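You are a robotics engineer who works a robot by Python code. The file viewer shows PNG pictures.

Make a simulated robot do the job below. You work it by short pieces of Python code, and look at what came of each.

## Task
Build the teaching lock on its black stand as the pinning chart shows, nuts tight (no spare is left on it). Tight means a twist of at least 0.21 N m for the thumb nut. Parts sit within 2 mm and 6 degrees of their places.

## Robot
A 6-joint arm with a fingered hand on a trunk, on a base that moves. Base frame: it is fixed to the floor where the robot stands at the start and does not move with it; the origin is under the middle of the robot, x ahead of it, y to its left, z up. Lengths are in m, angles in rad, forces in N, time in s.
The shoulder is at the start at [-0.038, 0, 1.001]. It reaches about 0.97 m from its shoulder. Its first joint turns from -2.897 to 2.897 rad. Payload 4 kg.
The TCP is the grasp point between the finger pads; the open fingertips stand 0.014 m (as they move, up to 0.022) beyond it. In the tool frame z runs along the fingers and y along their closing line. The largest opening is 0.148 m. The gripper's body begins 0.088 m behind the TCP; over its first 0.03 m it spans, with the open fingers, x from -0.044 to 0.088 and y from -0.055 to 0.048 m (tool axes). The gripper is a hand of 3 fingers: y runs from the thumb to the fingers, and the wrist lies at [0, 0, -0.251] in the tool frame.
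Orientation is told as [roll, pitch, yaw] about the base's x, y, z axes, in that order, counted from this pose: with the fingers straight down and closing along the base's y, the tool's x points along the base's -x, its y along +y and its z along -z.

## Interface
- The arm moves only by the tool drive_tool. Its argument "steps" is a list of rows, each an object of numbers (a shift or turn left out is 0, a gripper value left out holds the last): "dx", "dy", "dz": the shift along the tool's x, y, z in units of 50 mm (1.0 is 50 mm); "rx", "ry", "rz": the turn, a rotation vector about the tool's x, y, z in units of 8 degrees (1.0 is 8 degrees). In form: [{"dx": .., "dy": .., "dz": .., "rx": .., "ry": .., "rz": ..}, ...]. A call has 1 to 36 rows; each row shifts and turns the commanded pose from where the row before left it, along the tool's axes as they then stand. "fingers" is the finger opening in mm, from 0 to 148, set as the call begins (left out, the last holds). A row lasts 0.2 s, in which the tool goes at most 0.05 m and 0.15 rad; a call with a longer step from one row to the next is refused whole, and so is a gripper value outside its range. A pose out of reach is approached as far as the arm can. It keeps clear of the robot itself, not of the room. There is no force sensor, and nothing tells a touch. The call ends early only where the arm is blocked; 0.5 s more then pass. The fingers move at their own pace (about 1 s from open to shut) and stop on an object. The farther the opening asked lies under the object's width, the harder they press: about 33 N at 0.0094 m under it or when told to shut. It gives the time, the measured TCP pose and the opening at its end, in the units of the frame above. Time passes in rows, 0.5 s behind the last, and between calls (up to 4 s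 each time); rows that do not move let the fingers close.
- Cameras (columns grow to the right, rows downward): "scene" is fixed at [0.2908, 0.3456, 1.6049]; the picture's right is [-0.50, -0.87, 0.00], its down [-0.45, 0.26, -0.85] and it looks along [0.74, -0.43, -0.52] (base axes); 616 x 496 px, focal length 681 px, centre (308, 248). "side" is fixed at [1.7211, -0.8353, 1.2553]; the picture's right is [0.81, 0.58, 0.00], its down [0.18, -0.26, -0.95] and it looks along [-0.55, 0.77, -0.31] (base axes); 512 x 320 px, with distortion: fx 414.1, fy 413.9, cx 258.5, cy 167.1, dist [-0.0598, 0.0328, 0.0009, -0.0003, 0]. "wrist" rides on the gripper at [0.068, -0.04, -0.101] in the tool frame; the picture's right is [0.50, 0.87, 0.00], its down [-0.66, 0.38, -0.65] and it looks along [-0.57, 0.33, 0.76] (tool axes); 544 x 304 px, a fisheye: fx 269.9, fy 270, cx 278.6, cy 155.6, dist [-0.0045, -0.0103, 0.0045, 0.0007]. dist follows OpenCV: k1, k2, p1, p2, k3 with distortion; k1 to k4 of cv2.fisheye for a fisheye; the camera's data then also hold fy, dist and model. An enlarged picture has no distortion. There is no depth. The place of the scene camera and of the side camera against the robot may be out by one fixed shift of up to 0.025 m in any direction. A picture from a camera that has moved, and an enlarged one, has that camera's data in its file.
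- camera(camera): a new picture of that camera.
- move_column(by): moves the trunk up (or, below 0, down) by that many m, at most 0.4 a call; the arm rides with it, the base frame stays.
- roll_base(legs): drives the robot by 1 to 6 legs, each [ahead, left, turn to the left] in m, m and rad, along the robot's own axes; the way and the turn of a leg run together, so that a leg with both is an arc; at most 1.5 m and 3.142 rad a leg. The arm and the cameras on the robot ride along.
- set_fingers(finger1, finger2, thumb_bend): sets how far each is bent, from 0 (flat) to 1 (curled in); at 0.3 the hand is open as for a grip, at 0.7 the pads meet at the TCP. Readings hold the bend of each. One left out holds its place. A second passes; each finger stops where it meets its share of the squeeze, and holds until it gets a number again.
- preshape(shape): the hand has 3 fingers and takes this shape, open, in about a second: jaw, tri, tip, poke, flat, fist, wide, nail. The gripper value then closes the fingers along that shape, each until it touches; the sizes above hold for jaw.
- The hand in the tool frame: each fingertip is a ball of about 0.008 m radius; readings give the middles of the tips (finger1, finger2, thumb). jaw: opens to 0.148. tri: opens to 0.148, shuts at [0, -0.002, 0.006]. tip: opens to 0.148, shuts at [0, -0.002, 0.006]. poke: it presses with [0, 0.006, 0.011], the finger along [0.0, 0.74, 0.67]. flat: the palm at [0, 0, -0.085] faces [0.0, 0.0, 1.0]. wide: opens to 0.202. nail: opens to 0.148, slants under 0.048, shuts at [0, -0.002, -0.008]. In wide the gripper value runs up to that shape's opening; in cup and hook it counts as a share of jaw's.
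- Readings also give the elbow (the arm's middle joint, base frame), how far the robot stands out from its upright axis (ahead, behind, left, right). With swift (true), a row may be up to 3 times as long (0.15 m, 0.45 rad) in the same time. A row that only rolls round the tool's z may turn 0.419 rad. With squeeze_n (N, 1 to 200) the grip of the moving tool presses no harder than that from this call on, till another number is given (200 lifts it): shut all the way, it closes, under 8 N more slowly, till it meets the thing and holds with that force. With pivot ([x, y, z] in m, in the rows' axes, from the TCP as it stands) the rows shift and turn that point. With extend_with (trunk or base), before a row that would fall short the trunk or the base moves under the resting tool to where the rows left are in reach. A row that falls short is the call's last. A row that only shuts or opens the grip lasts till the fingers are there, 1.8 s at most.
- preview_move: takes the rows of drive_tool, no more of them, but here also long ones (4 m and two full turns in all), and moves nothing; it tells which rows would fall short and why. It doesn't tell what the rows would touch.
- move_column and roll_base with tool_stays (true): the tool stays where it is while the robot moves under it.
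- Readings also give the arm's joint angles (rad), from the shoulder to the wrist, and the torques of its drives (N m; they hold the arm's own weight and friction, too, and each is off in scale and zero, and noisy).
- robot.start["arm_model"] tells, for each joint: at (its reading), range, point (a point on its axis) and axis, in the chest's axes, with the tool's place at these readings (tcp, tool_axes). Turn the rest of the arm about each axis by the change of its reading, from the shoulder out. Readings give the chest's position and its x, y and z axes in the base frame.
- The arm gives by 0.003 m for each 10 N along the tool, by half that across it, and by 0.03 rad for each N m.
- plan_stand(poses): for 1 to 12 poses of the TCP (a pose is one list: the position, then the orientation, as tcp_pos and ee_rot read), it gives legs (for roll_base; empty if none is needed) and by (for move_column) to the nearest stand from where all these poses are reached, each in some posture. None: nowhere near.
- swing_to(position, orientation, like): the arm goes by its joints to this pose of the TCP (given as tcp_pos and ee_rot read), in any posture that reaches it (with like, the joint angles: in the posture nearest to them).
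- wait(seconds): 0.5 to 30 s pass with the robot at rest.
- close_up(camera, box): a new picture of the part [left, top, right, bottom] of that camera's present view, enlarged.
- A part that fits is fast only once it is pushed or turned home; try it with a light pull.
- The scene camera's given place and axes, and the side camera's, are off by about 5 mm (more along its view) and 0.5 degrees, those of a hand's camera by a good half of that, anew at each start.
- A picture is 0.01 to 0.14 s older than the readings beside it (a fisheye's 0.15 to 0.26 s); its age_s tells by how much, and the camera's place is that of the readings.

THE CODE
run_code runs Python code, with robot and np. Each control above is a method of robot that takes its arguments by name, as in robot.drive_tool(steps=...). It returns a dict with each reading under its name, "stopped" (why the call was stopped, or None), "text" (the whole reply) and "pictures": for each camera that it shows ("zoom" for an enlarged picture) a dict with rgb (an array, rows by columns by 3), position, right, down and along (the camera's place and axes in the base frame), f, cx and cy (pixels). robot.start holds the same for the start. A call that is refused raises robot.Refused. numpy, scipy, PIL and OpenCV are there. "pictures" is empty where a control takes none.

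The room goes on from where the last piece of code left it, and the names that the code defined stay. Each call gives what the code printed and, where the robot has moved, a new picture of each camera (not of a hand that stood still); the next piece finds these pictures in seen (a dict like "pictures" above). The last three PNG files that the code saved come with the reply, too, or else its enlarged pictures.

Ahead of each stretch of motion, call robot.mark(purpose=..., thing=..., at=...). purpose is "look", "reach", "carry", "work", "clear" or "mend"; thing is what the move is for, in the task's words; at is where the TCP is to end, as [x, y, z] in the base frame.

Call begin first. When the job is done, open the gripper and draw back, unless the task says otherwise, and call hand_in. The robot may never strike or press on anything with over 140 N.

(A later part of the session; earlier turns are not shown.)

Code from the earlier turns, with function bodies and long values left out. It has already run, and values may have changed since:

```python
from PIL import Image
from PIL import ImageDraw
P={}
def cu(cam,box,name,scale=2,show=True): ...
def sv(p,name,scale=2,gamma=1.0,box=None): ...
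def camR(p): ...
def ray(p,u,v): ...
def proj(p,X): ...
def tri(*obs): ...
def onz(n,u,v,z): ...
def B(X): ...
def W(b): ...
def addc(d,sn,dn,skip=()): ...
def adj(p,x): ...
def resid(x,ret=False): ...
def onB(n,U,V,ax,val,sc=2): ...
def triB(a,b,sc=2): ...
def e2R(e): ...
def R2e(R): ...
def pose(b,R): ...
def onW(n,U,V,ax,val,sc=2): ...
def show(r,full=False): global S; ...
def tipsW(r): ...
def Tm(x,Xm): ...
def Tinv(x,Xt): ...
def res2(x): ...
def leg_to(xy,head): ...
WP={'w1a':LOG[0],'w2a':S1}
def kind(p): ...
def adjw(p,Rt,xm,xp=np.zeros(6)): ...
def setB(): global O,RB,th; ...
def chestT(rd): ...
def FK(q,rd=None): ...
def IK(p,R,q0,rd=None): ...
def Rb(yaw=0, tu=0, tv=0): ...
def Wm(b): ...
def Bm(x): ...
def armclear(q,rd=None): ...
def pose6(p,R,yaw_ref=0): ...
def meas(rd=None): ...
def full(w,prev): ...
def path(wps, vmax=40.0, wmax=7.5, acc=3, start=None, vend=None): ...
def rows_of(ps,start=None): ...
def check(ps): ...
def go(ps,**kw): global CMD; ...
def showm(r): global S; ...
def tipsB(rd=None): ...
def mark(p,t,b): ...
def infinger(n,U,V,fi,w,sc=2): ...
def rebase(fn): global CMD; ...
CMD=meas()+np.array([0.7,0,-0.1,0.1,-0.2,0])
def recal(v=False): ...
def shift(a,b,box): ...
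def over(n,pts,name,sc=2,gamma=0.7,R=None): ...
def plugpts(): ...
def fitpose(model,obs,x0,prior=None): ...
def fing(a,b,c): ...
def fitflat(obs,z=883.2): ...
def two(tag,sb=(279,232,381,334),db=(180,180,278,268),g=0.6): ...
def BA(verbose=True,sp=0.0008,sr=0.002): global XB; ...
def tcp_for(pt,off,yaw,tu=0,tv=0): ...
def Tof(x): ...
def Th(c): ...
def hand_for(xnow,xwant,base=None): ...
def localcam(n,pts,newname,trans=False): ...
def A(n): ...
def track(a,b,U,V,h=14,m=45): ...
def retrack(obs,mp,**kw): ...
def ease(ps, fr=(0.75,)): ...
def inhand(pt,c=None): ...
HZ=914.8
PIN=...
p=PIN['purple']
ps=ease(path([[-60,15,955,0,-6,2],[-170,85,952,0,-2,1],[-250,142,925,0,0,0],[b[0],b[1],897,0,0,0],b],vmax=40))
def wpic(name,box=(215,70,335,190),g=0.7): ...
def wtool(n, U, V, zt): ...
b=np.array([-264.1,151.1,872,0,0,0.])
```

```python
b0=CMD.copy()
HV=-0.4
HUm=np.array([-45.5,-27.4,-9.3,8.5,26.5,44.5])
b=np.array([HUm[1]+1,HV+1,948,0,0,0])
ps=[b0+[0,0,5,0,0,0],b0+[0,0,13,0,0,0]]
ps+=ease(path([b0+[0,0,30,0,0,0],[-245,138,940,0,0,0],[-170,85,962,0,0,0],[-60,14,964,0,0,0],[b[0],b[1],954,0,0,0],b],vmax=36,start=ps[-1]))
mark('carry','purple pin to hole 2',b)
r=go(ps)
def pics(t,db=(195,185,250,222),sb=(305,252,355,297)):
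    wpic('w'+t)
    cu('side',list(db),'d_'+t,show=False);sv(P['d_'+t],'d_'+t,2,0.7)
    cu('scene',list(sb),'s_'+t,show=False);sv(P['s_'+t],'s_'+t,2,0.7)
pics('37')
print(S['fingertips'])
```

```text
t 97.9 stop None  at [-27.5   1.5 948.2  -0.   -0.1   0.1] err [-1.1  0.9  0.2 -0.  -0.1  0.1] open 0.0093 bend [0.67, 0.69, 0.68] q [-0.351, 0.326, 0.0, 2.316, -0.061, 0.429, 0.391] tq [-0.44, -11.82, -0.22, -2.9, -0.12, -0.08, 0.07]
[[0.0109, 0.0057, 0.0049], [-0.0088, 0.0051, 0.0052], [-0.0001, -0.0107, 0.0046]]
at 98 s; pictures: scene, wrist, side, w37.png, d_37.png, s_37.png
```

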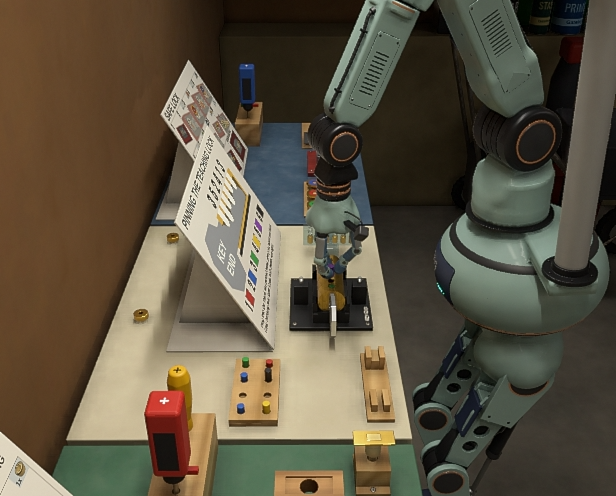

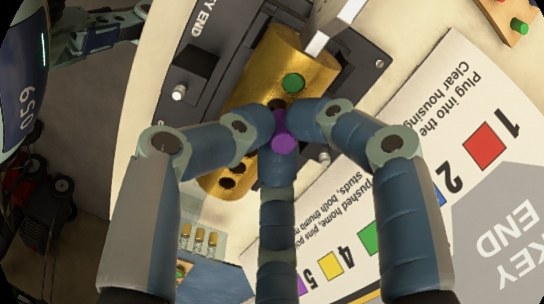

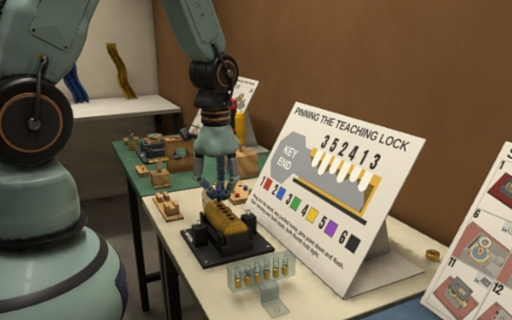

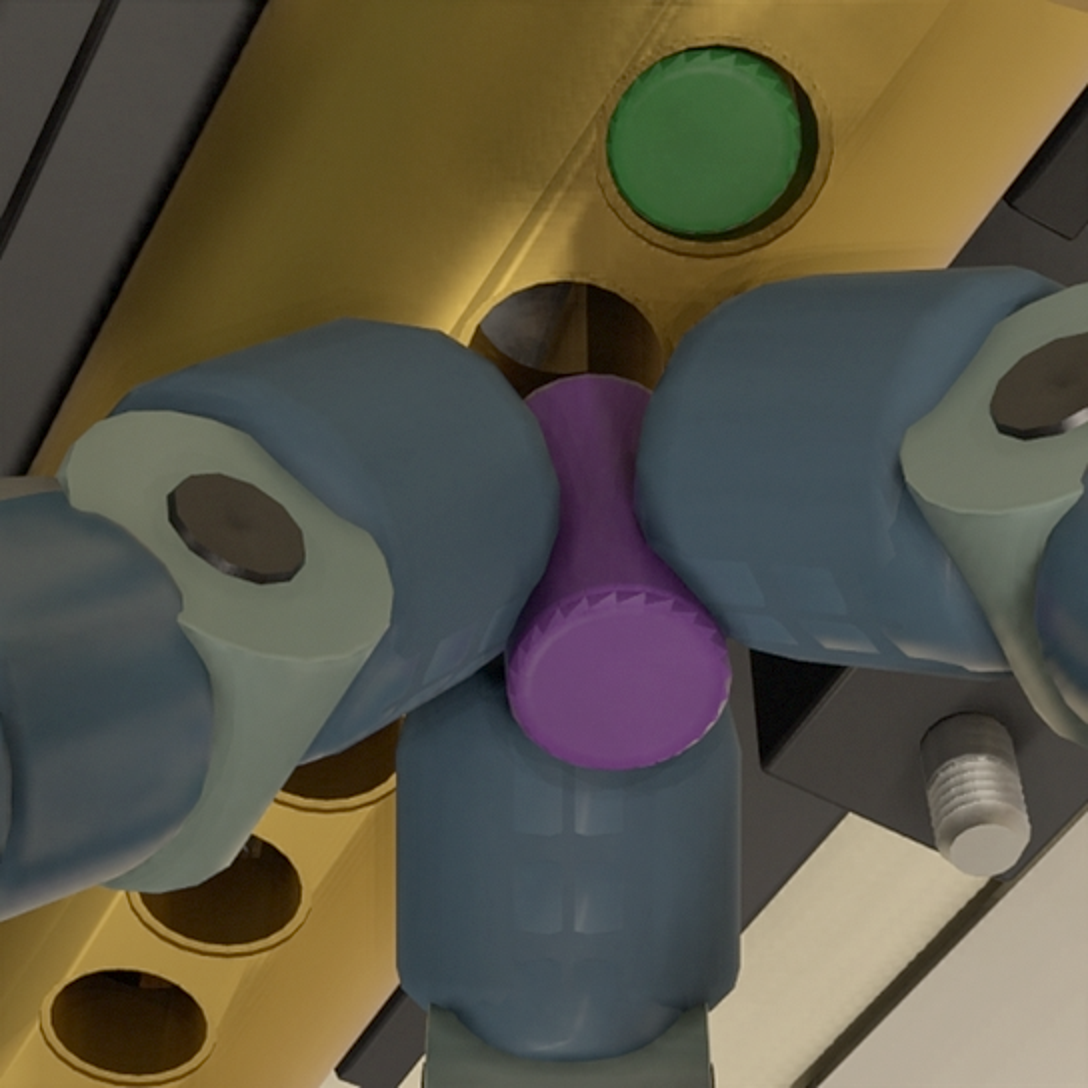

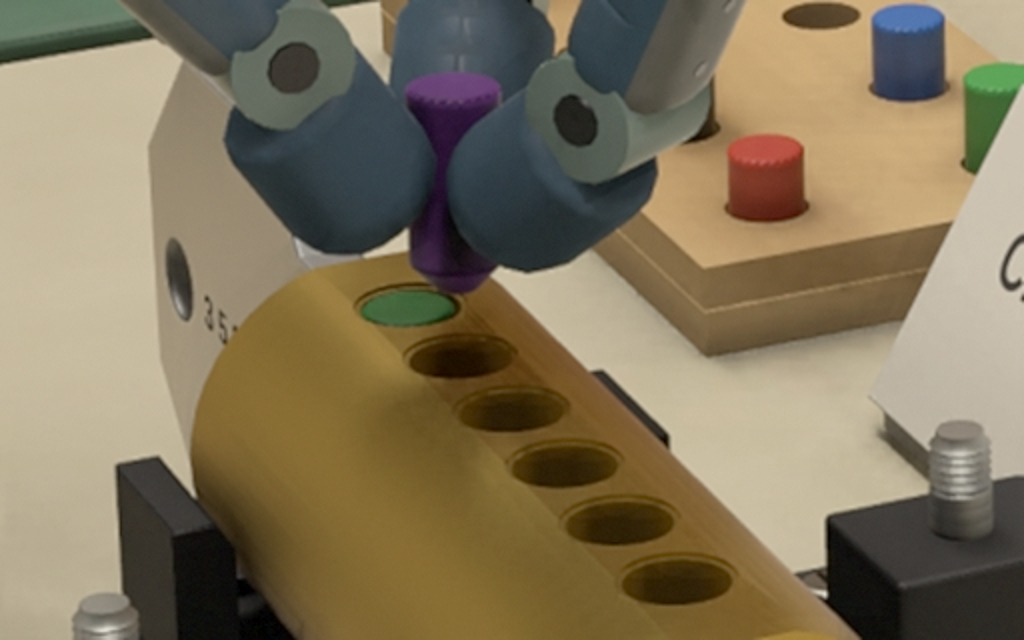

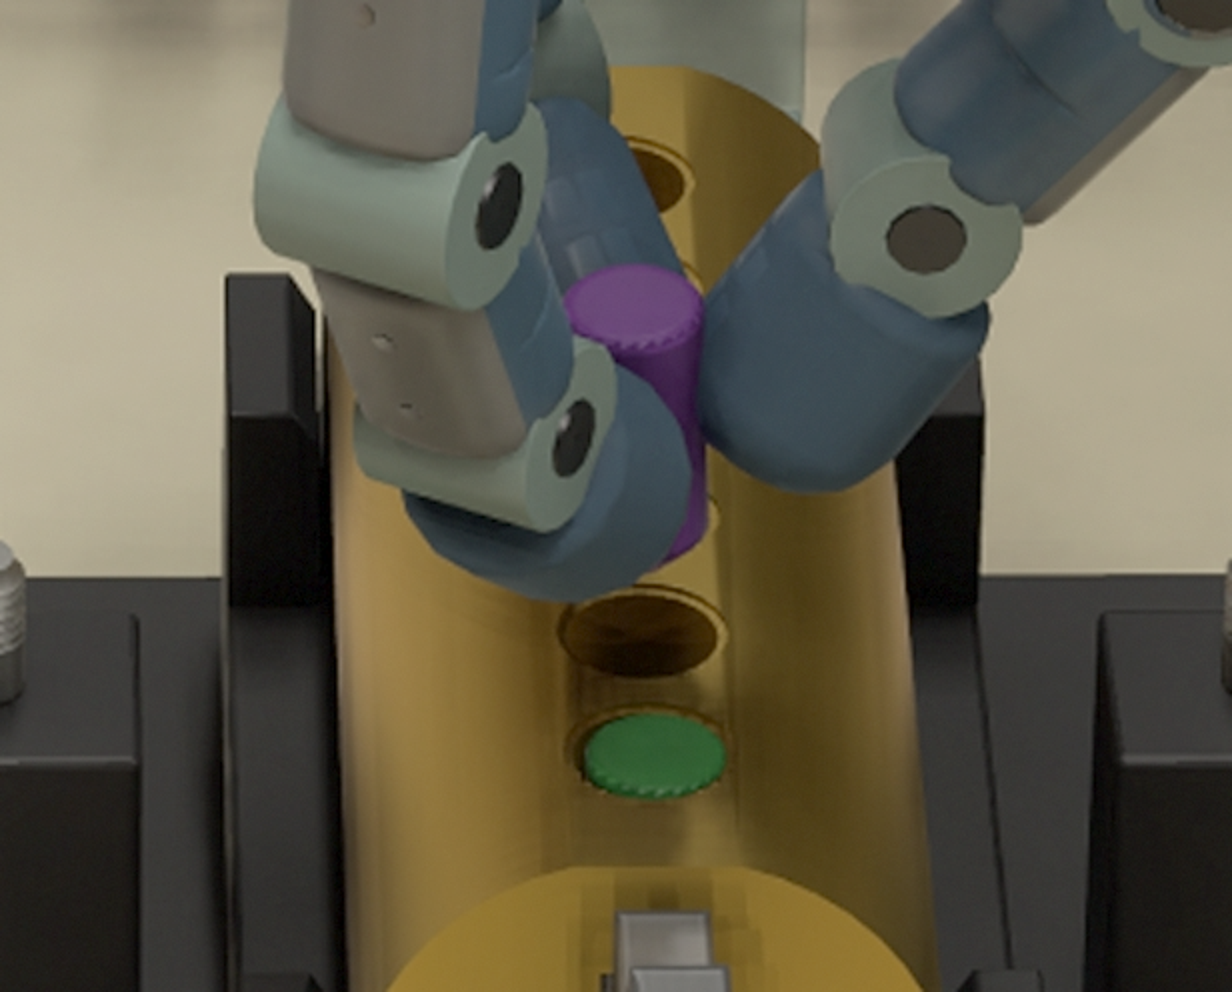

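```python
top=triB(('d_37',454,87),('s_37',634,304));print(top)
print(triB(('d_37',460,355),('s_37',644,633)))
print(triB(('d_37',457,262),('s_37',640,527)))
print(triB(('w37',619,680),('s_37',634,304)),triB(('w37',619,680),('d_37',454,87)))
def ring(c,R=5.8,n=24): 
    a=np.linspace(0,2*np.pi,n,endpoint=False);return np.array([Wm(np.array(c)+[R*np.cos(t),R*np.sin(t),0]) for t in a])
def overp(n,pts,name,g=0.7):
    a=(255*(P[n]['rgb']/255.)**g).astype(np.uint8);im=Image.fromarray(a);im=im.resize((im.width*2,im.height*2),Image.BICUBIC);d=ImageDraw.Draw(im)
    for u,v in proj(A(n),pts)*2: d.ellipse([u-1.5,v-1.5,u+1.5,v+1.5],fill=(255,255,0))
    im.save(name+'.png')
t=top[0];pts=np.vstack([ring(t-[0,0,.5]),ring(t-[0,0,22]),[Wm(t-[0,0,26])]])
for n in ['d_37','s_37','w37']: overp(n,pts,'o_'+n)
```

```text
(array([-30.2,   1.3, 949.6]), np.float64(0.01))
(array([-27.6,  -0.3, 914.8]), np.float64(0.04))
(array([-29.2,   0.4, 926.7]), np.float64(0.06))
(array([-29.8,   1.2, 949.2]), np.float64(0.09)) (array([-30. ,   1.2, 949.6]), np.float64(0.14))
at 98 s; pictures: o_d_37.png, o_s_37.png, o_w37.png
```

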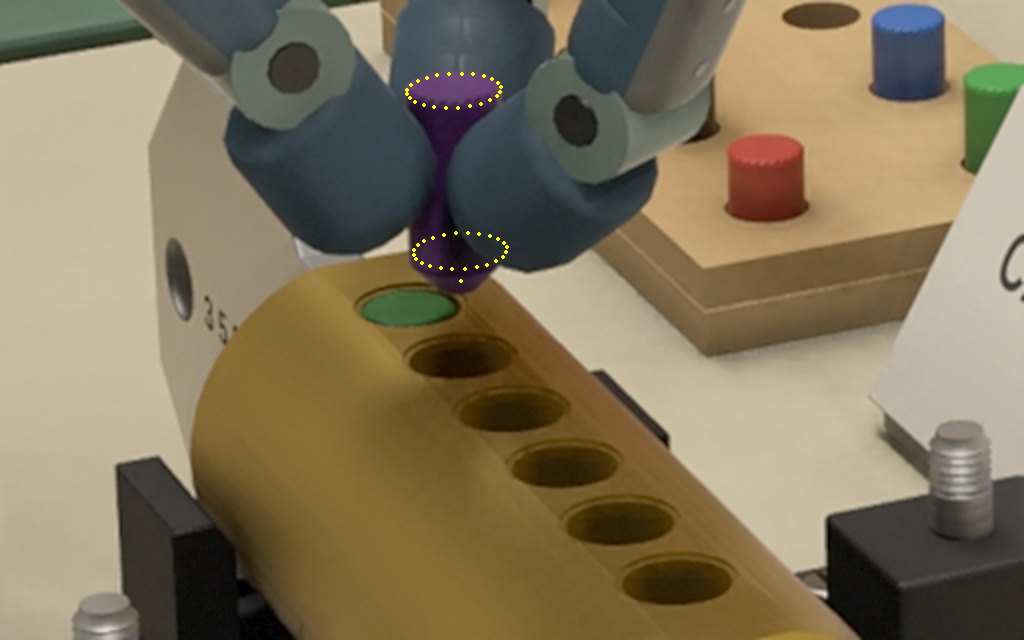

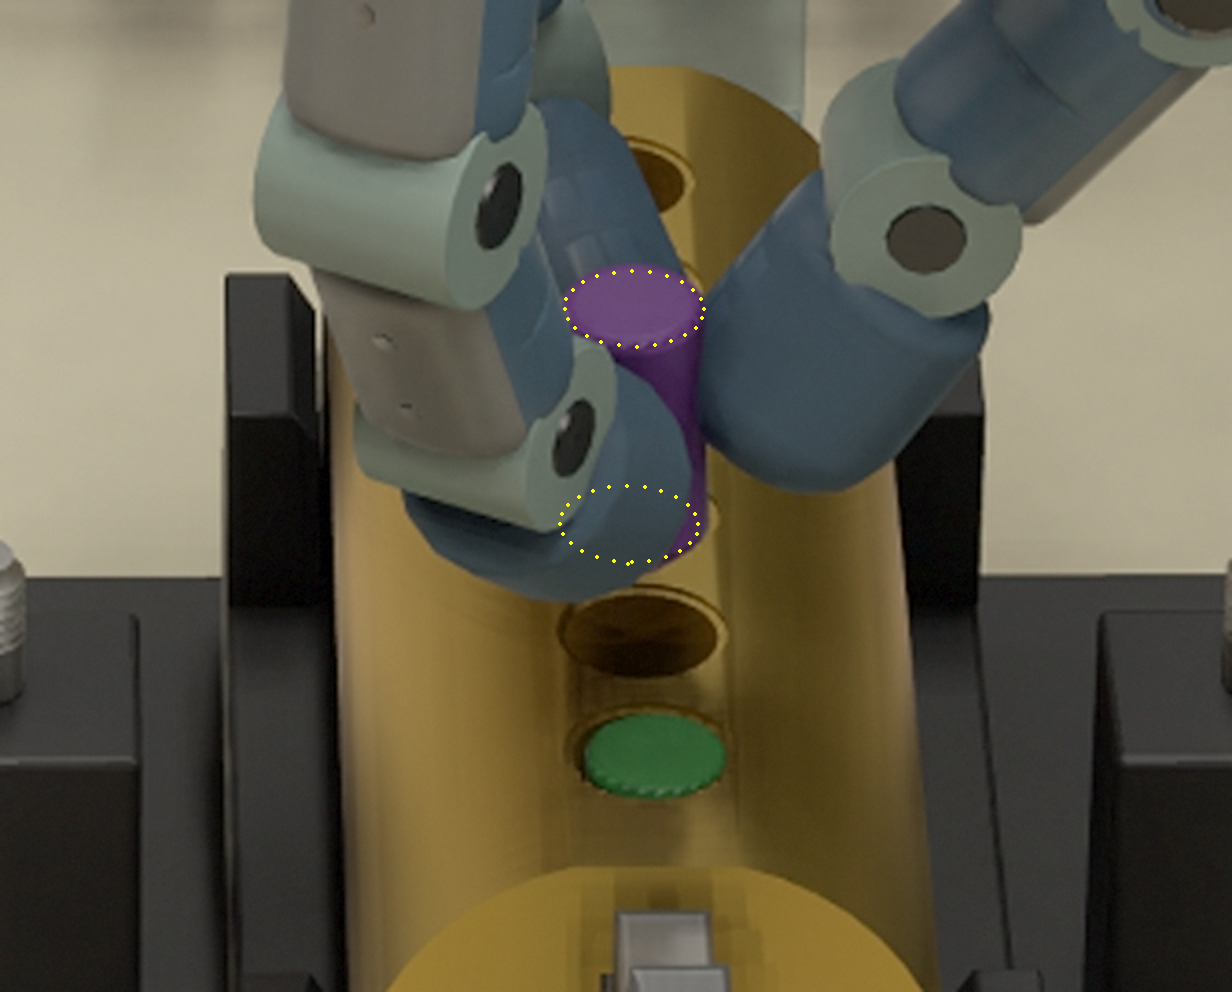

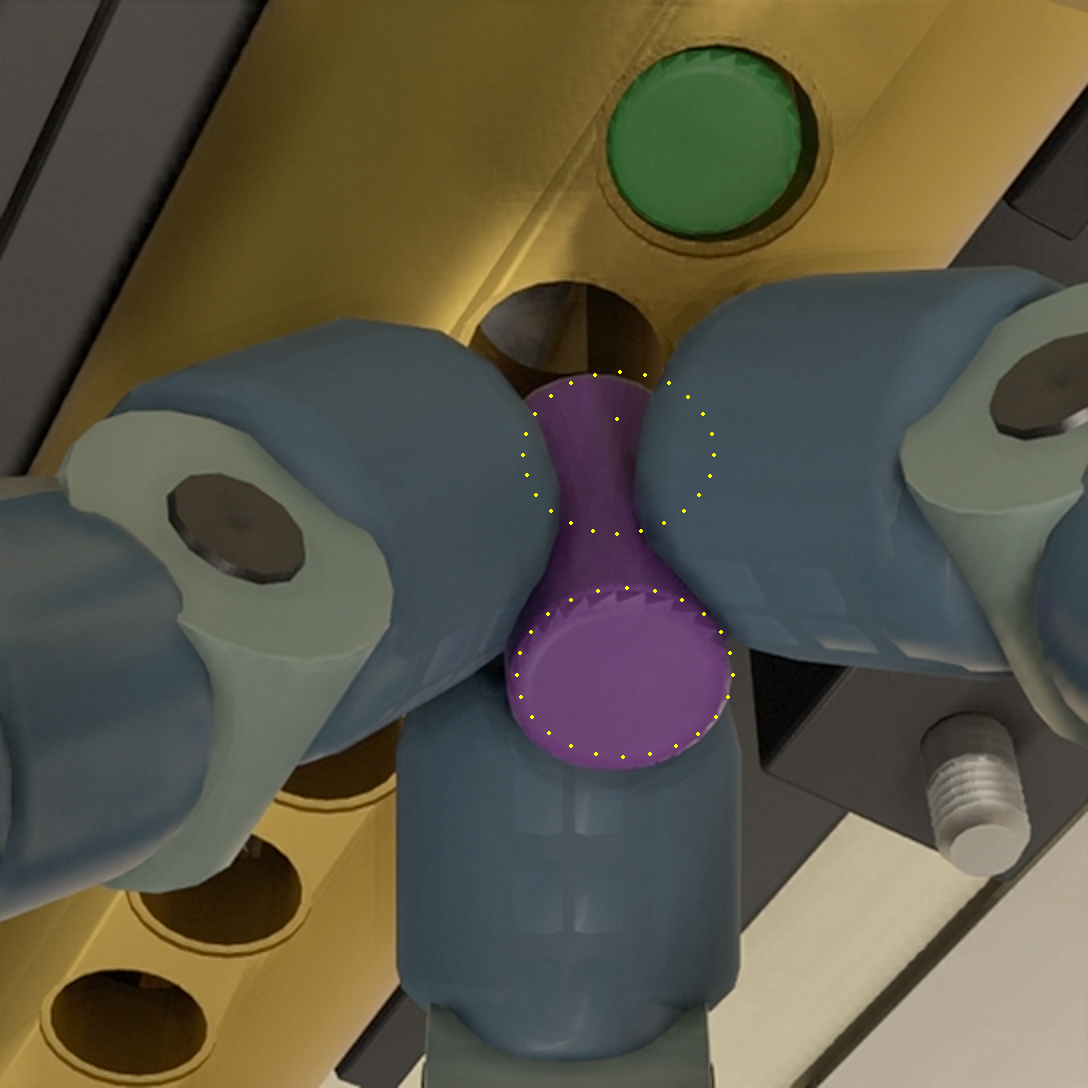

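```python
b1=CMD+[2.6,-1.6,-4,0,2,2];b=b1.copy();b[2]=934
mark('carry','purple pin into hole 2',b)
ps=[CMD+(b1-CMD)*[.7,.7,.4,1,.7,.7],b1]+ease(path([b],vmax=4.5,acc=1,start=b1))
r=go(ps)
pics('38')
```

```text
t 99.2 stop None  at [-25.   -1.6 934.5   0.1   2.2   2. ] err [-1.2 -0.6  0.5  0.1  0.2  0. ] open 0.0094 bend [0.68, 0.69, 0.68] q [-0.328, 0.342, 0.0, 2.365, -0.009, 0.318, 0.321] tq [0.13, -11.51, -0.14, -2.16, -0.06, -0.19, 0.05]
at 99 s; pictures: scene, wrist, side, w38.png, d_38.png, s_38.png
```

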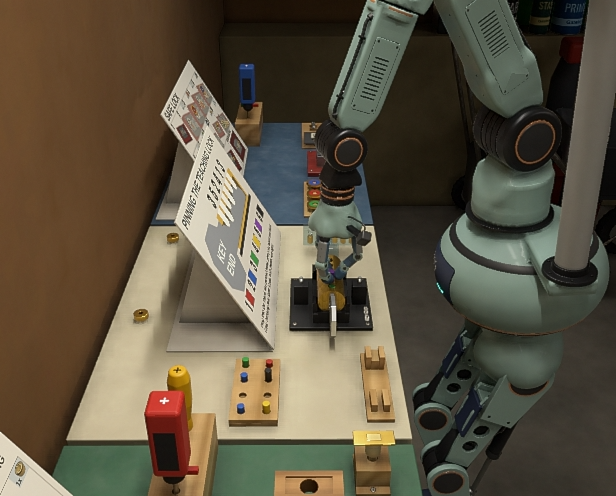

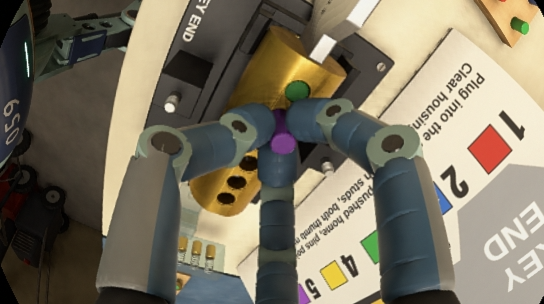

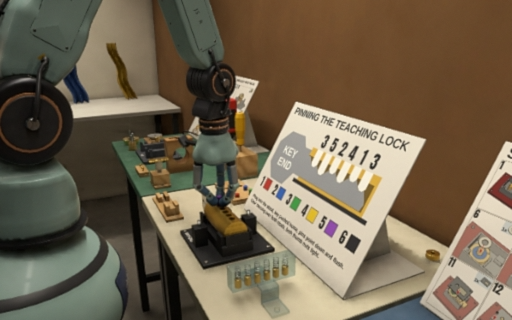

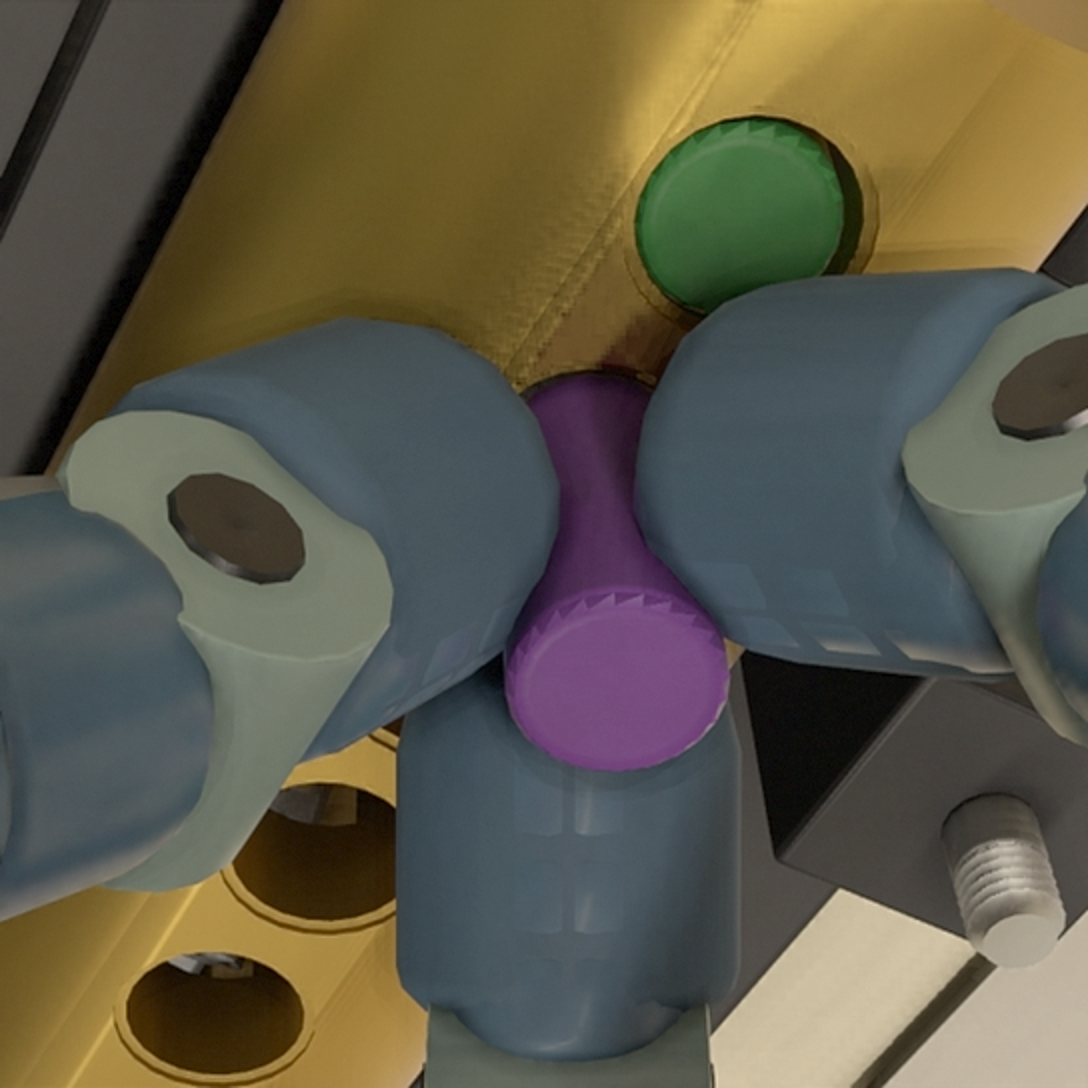

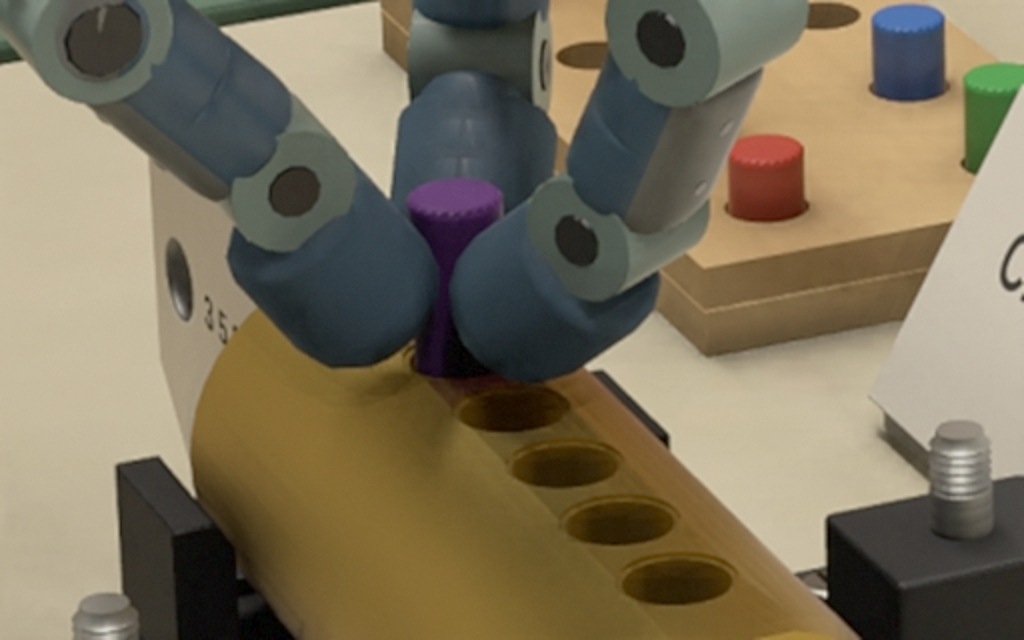

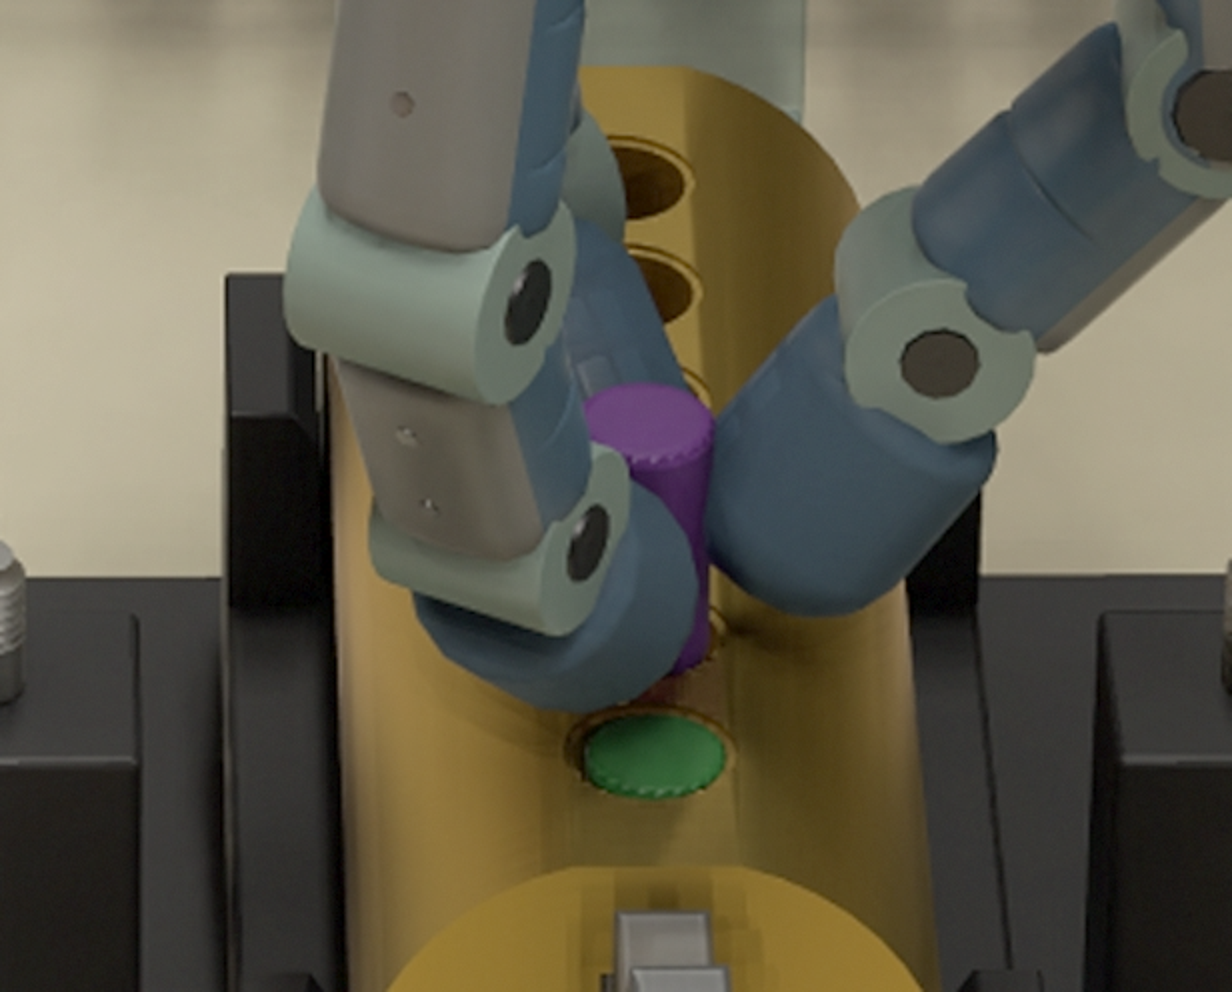

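```python
def release(name):
    b=CMD.copy();b[2]-=1.5
    mark('clear',name,b)
    return go([b,b],fingers=24)
def topin(name,z,label,du=1.2,dv=0.1):
    p=PIN[name];b=np.array([p[0]+du,p[1]+dv,z,0,0,0]);c=CMD.copy()
    mid=[-175,p[1]*0.55,954,0,0,0]
    ps=path([[c[0]-6,c[1]+2,c[2]+14,0,c[4]*.8,c[5]*.8],[c[0]-35,c[1]+16,956,0,c[4]*.4,c[5]*.4],mid,[b[0]+(mid[0]-b[0])*.12,b[1]+(mid[1]-b[1])*.12,922,0,0,0],[b[0],b[1],895,0,0,0],[b[0],b[1],z+8,0,0,0]],vmax=42)+[b+[0,0,2.5,0,0,0],b]
    mark('reach',label,b);return ps
release('purple pin in hole 2')
cu('side',[195,185,250,222],'d_39',show=False);sv(P['d_39'],'d_39',2,0.7)
ps=topin('yellow',870,'yellow pin');check(ps)
```

```text
t 100.0 stop None  at [-25.1  -1.3 932.5   0.1   2.2   2. ] err [-1.3 -0.3 -0.   0.1  0.2  0. ] open 0.0223 bend [0.64, 0.65, 0.64] q [-0.328, 0.346, 0.0, 2.367, -0.009, 0.311, 0.323] tq [-0.01, -12.1, 0.02, -2.18, -0.04, -0.04, 0.01]
[-28.1   0.4 944.5   0.    1.7   1.7] [-0.34  0.32  2.34 -0.02  0.37  0.34]  276
[-48.9  10.3 954.9   0.    1.    1. ] [-0.39  0.33  2.28 -0.04  0.45  0.41]  268
[-84.2  25.7 955.9   0.    0.5   0.5] [-0.46  0.38  2.18 -0.06  0.51  0.5 ]  252
[-120.2   39.7  955.4    0.     0.2    0.2] [-0.52  0.43  2.07 -0.07  0.57  0.57]  238
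[-156.3   53.3  954.6    0.     0.     0. ] [-0.58  0.49  1.96 -0.07  0.62  0.62]  226
[-192.2   67.3  952.7    0.     0.     0. ] [-0.63  0.56  1.85 -0.07  0.68  0.66]  218
[-227.6   81.4  946.3    0.     0.     0. ] [-0.67  0.63  1.72 -0.07  0.73  0.7 ]  215
[-261.8   95.   934.9    0.     0.     0. ] [-0.7   0.72  1.59 -0.07  0.77  0.73]  217
[-291.7  107.   914.5    0.     0.     0. ] [-0.72  0.82  1.47 -0.07  0.8   0.76]  221
[-299.6  110.1  890.9    0.     0.     0. ] [-0.73  0.87  1.43 -0.07  0.79  0.76]  219
[-299.6  110.1  878.     0.     0.     0. ] [-0.73  0.9   1.42 -0.07  0.77  0.76]  217
[-299.6  110.1  872.5    0.     0.     0. ] [-0.73  0.91  1.42 -0.07  0.76  0.76]  216
[-299.6  110.1  870.     0.     0.     0. ] [-0.73  0.91  1.42 -0.07  0.75  0.76]  216
at 100 s; pictures: scene, wrist, side, d_39.png
```

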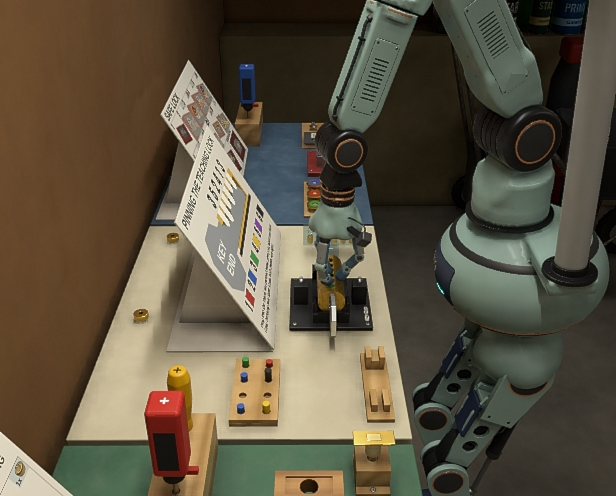

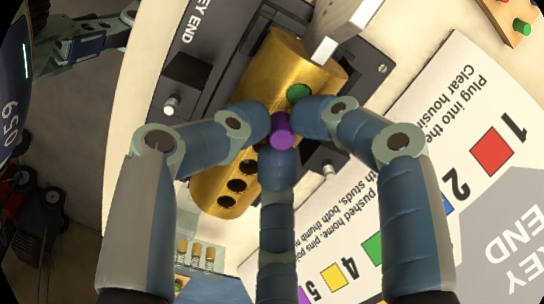

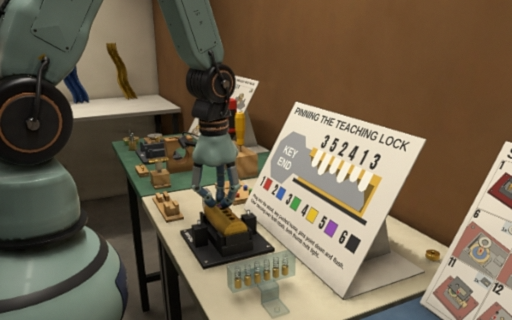

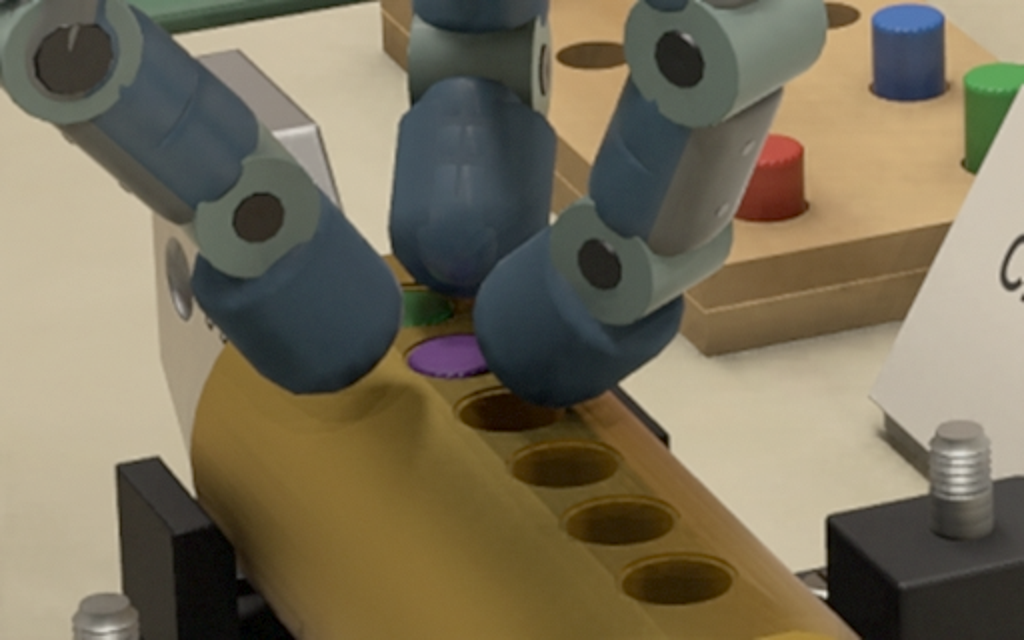

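```python
r=go(ps);b=CMD.copy()
wpic('w40a');print(wtool('w40a',566,660,0.3))
cu('side',[205,170,255,205],'d_40',show=False);sv(P['d_40'],'d_40',2,0.7)
print(tipsB())
```

```text
t 102.9 stop None  at [-301.8  110.   869.3   -0.     0.2   -0.1] err [-2.2 -0.1 -0.7 -0.   0.2 -0.1] open 0.0246 bend [0.64, 0.64, 0.64] q [-0.73, 0.913, 0.0, 1.424, -0.077, 0.75, 0.77] tq [-1.78, -20.24, -0.01, -4.03, 0.0, 0.07, 0.09]
[-0.18 -1.18  0.3 ]
[[-318.6  120.3  864.6]
 [-285.   119.5  864.4]
 [-301.5   89.9  863.3]]
at 103 s; pictures: scene, wrist, side, w40a.png, d_40.png
```

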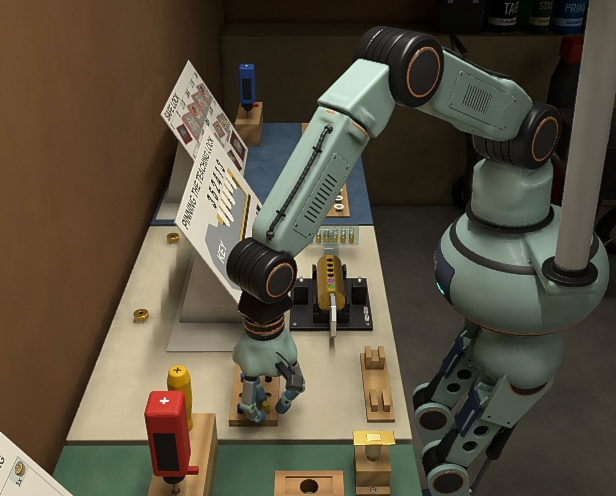

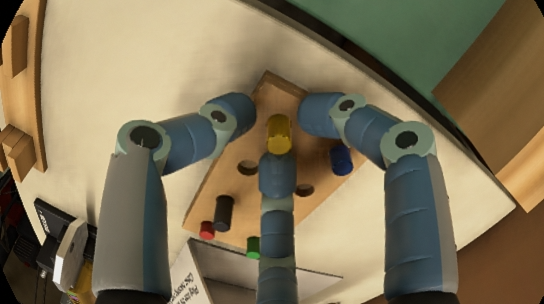

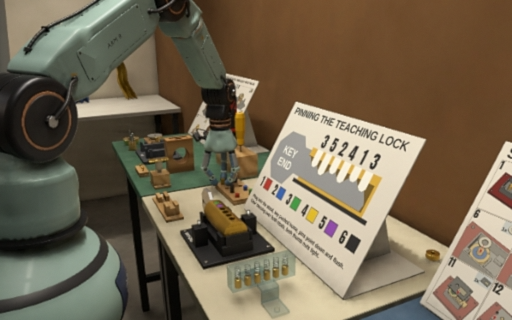

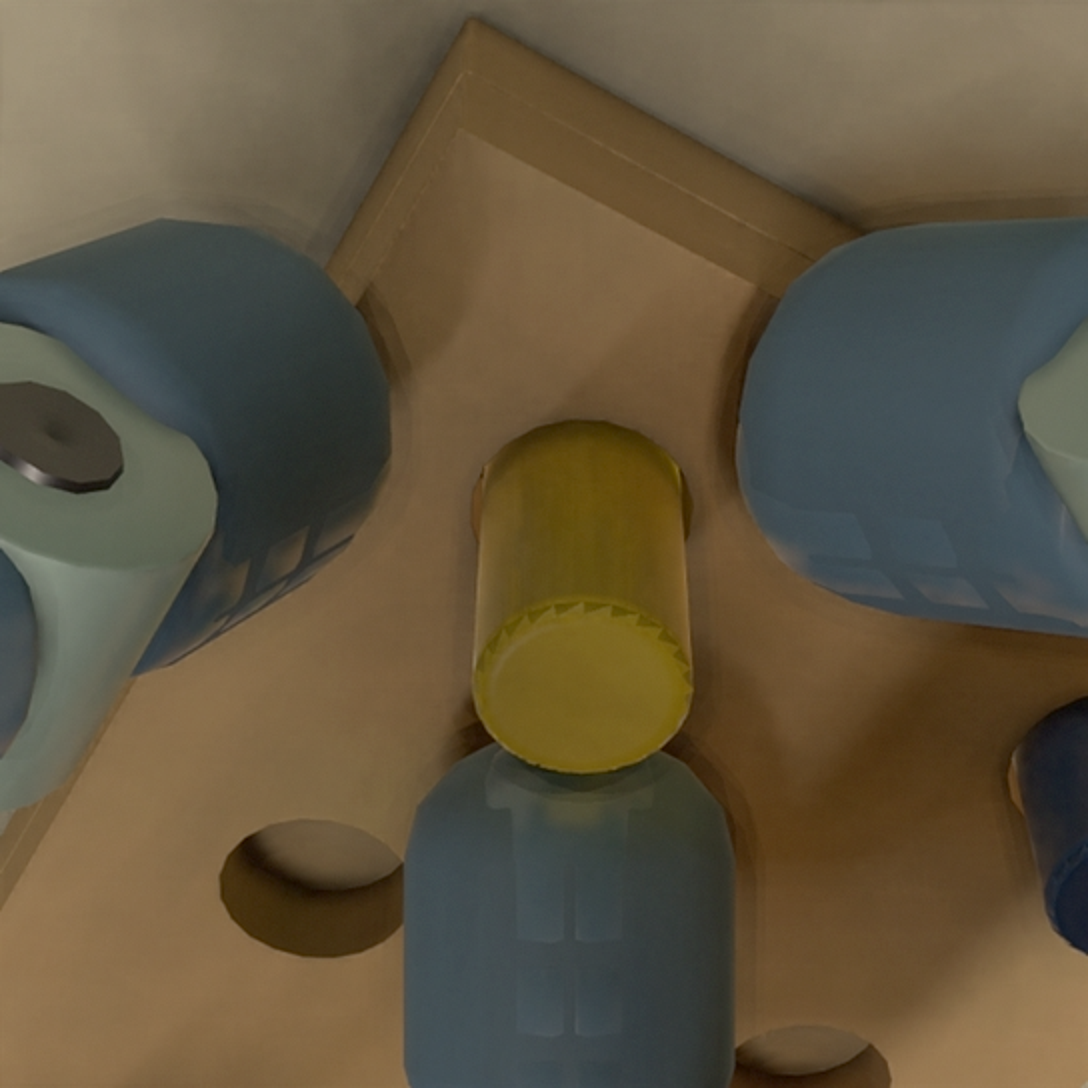

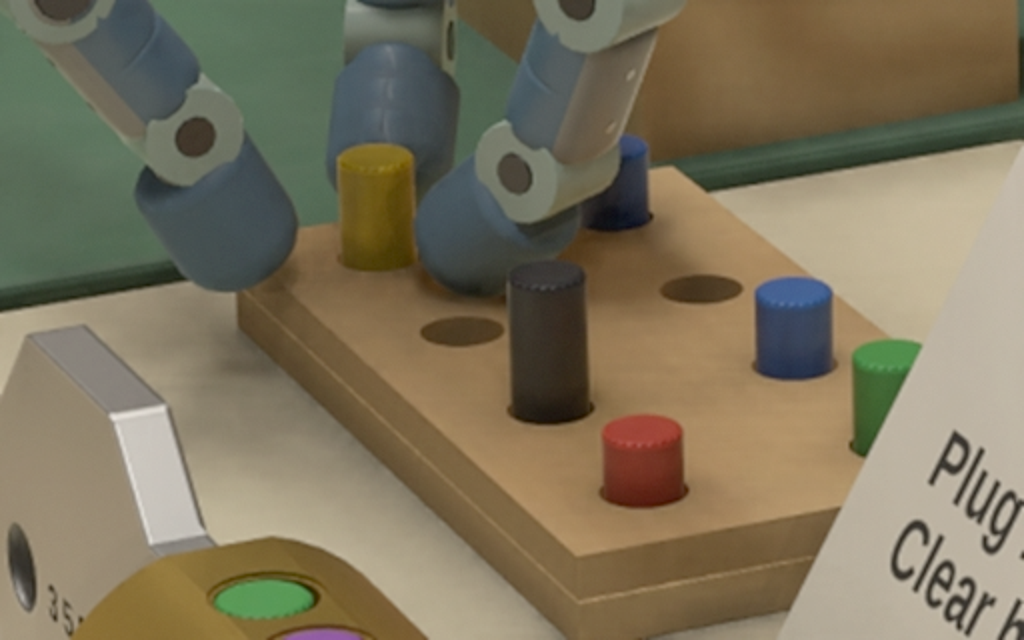

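```python
print(wtool('w40a',584,690,-0.4))
b=CMD+[1.3,0,0.8,0,0,0]
r=go([b,b,b],fingers=5,squeeze_n=10);print(S['fingertips'])
def tohole(i,L,label,du=2.7,dv=0.6,tu=0,tv=0):
    b0=CMD.copy();b=np.array([HUm[i]+du,HV+dv,HZ+L+6,0,tu,tv]);mid=[-170,b0[1]*0.55,962,0,tu*.5,tv*.5]
    ps=[b0+[0,0,5,0,0,0],b0+[0,0,13,0,0,0]]
    ps+=ease(path([b0+[0,0,32,0,0,0],[b0[0]+(mid[0]-b0[0])*.25,b0[1]+(mid[1]-b0[1])*.25,940,0,0,0],mid,[b[0]-35,10,962,0,tu,tv],[b[0],b[1],b[2]+6,0,tu,tv],b],vmax=38,start=ps[-1]))
    mark('carry',label,b);return ps
if S['opening']>0.0075:
    r=go(tohole(3,23.8,'yellow pin to hole 4'));pics('41',db=(200,188,255,225),sb=(305,250,355,295));print(S['fingertips'])
```

```text
[-1.    0.43 -0.4 ]
t 104.0 stop None  at [-300.2  110.2  870.2   -0.     0.2   -0. ] err [-1.9  0.1 -0.6 -0.   0.2 -0. ] open 0.0109 bend [0.69, 0.69, 0.67] q [-0.73, 0.909, 0.0, 1.426, -0.075, 0.75, 0.77] tq [-1.35, -20.45, 0.0, -3.53, -0.02, 0.05, 0.04]
[[0.0101, 0.005, 0.0041], [-0.0084, 0.0062, 0.0053], [-0.0004, -0.0113, 0.0046]]
t 107.4 stop None  at [  9.7   0.1 944.   -0.    0.2  -0. ] err [-1.5 -0.1 -0.6 -0.   0.2 -0. ] open 0.0104 bend [0.69, 0.69, 0.67] q [-0.248, 0.316, 0.0, 2.353, -0.049, 0.398, 0.279] tq [-0.21, -11.7, -0.05, -2.47, -0.13, 0.1, 0.07]
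[[0.0088, 0.0051, 0.0058], [-0.0084, 0.0062, 0.0053], [-0.0004, -0.0113, 0.0046]]
at 107 s; pictures: scene, wrist, side, w41.png, d_41.png, s_41.png
```

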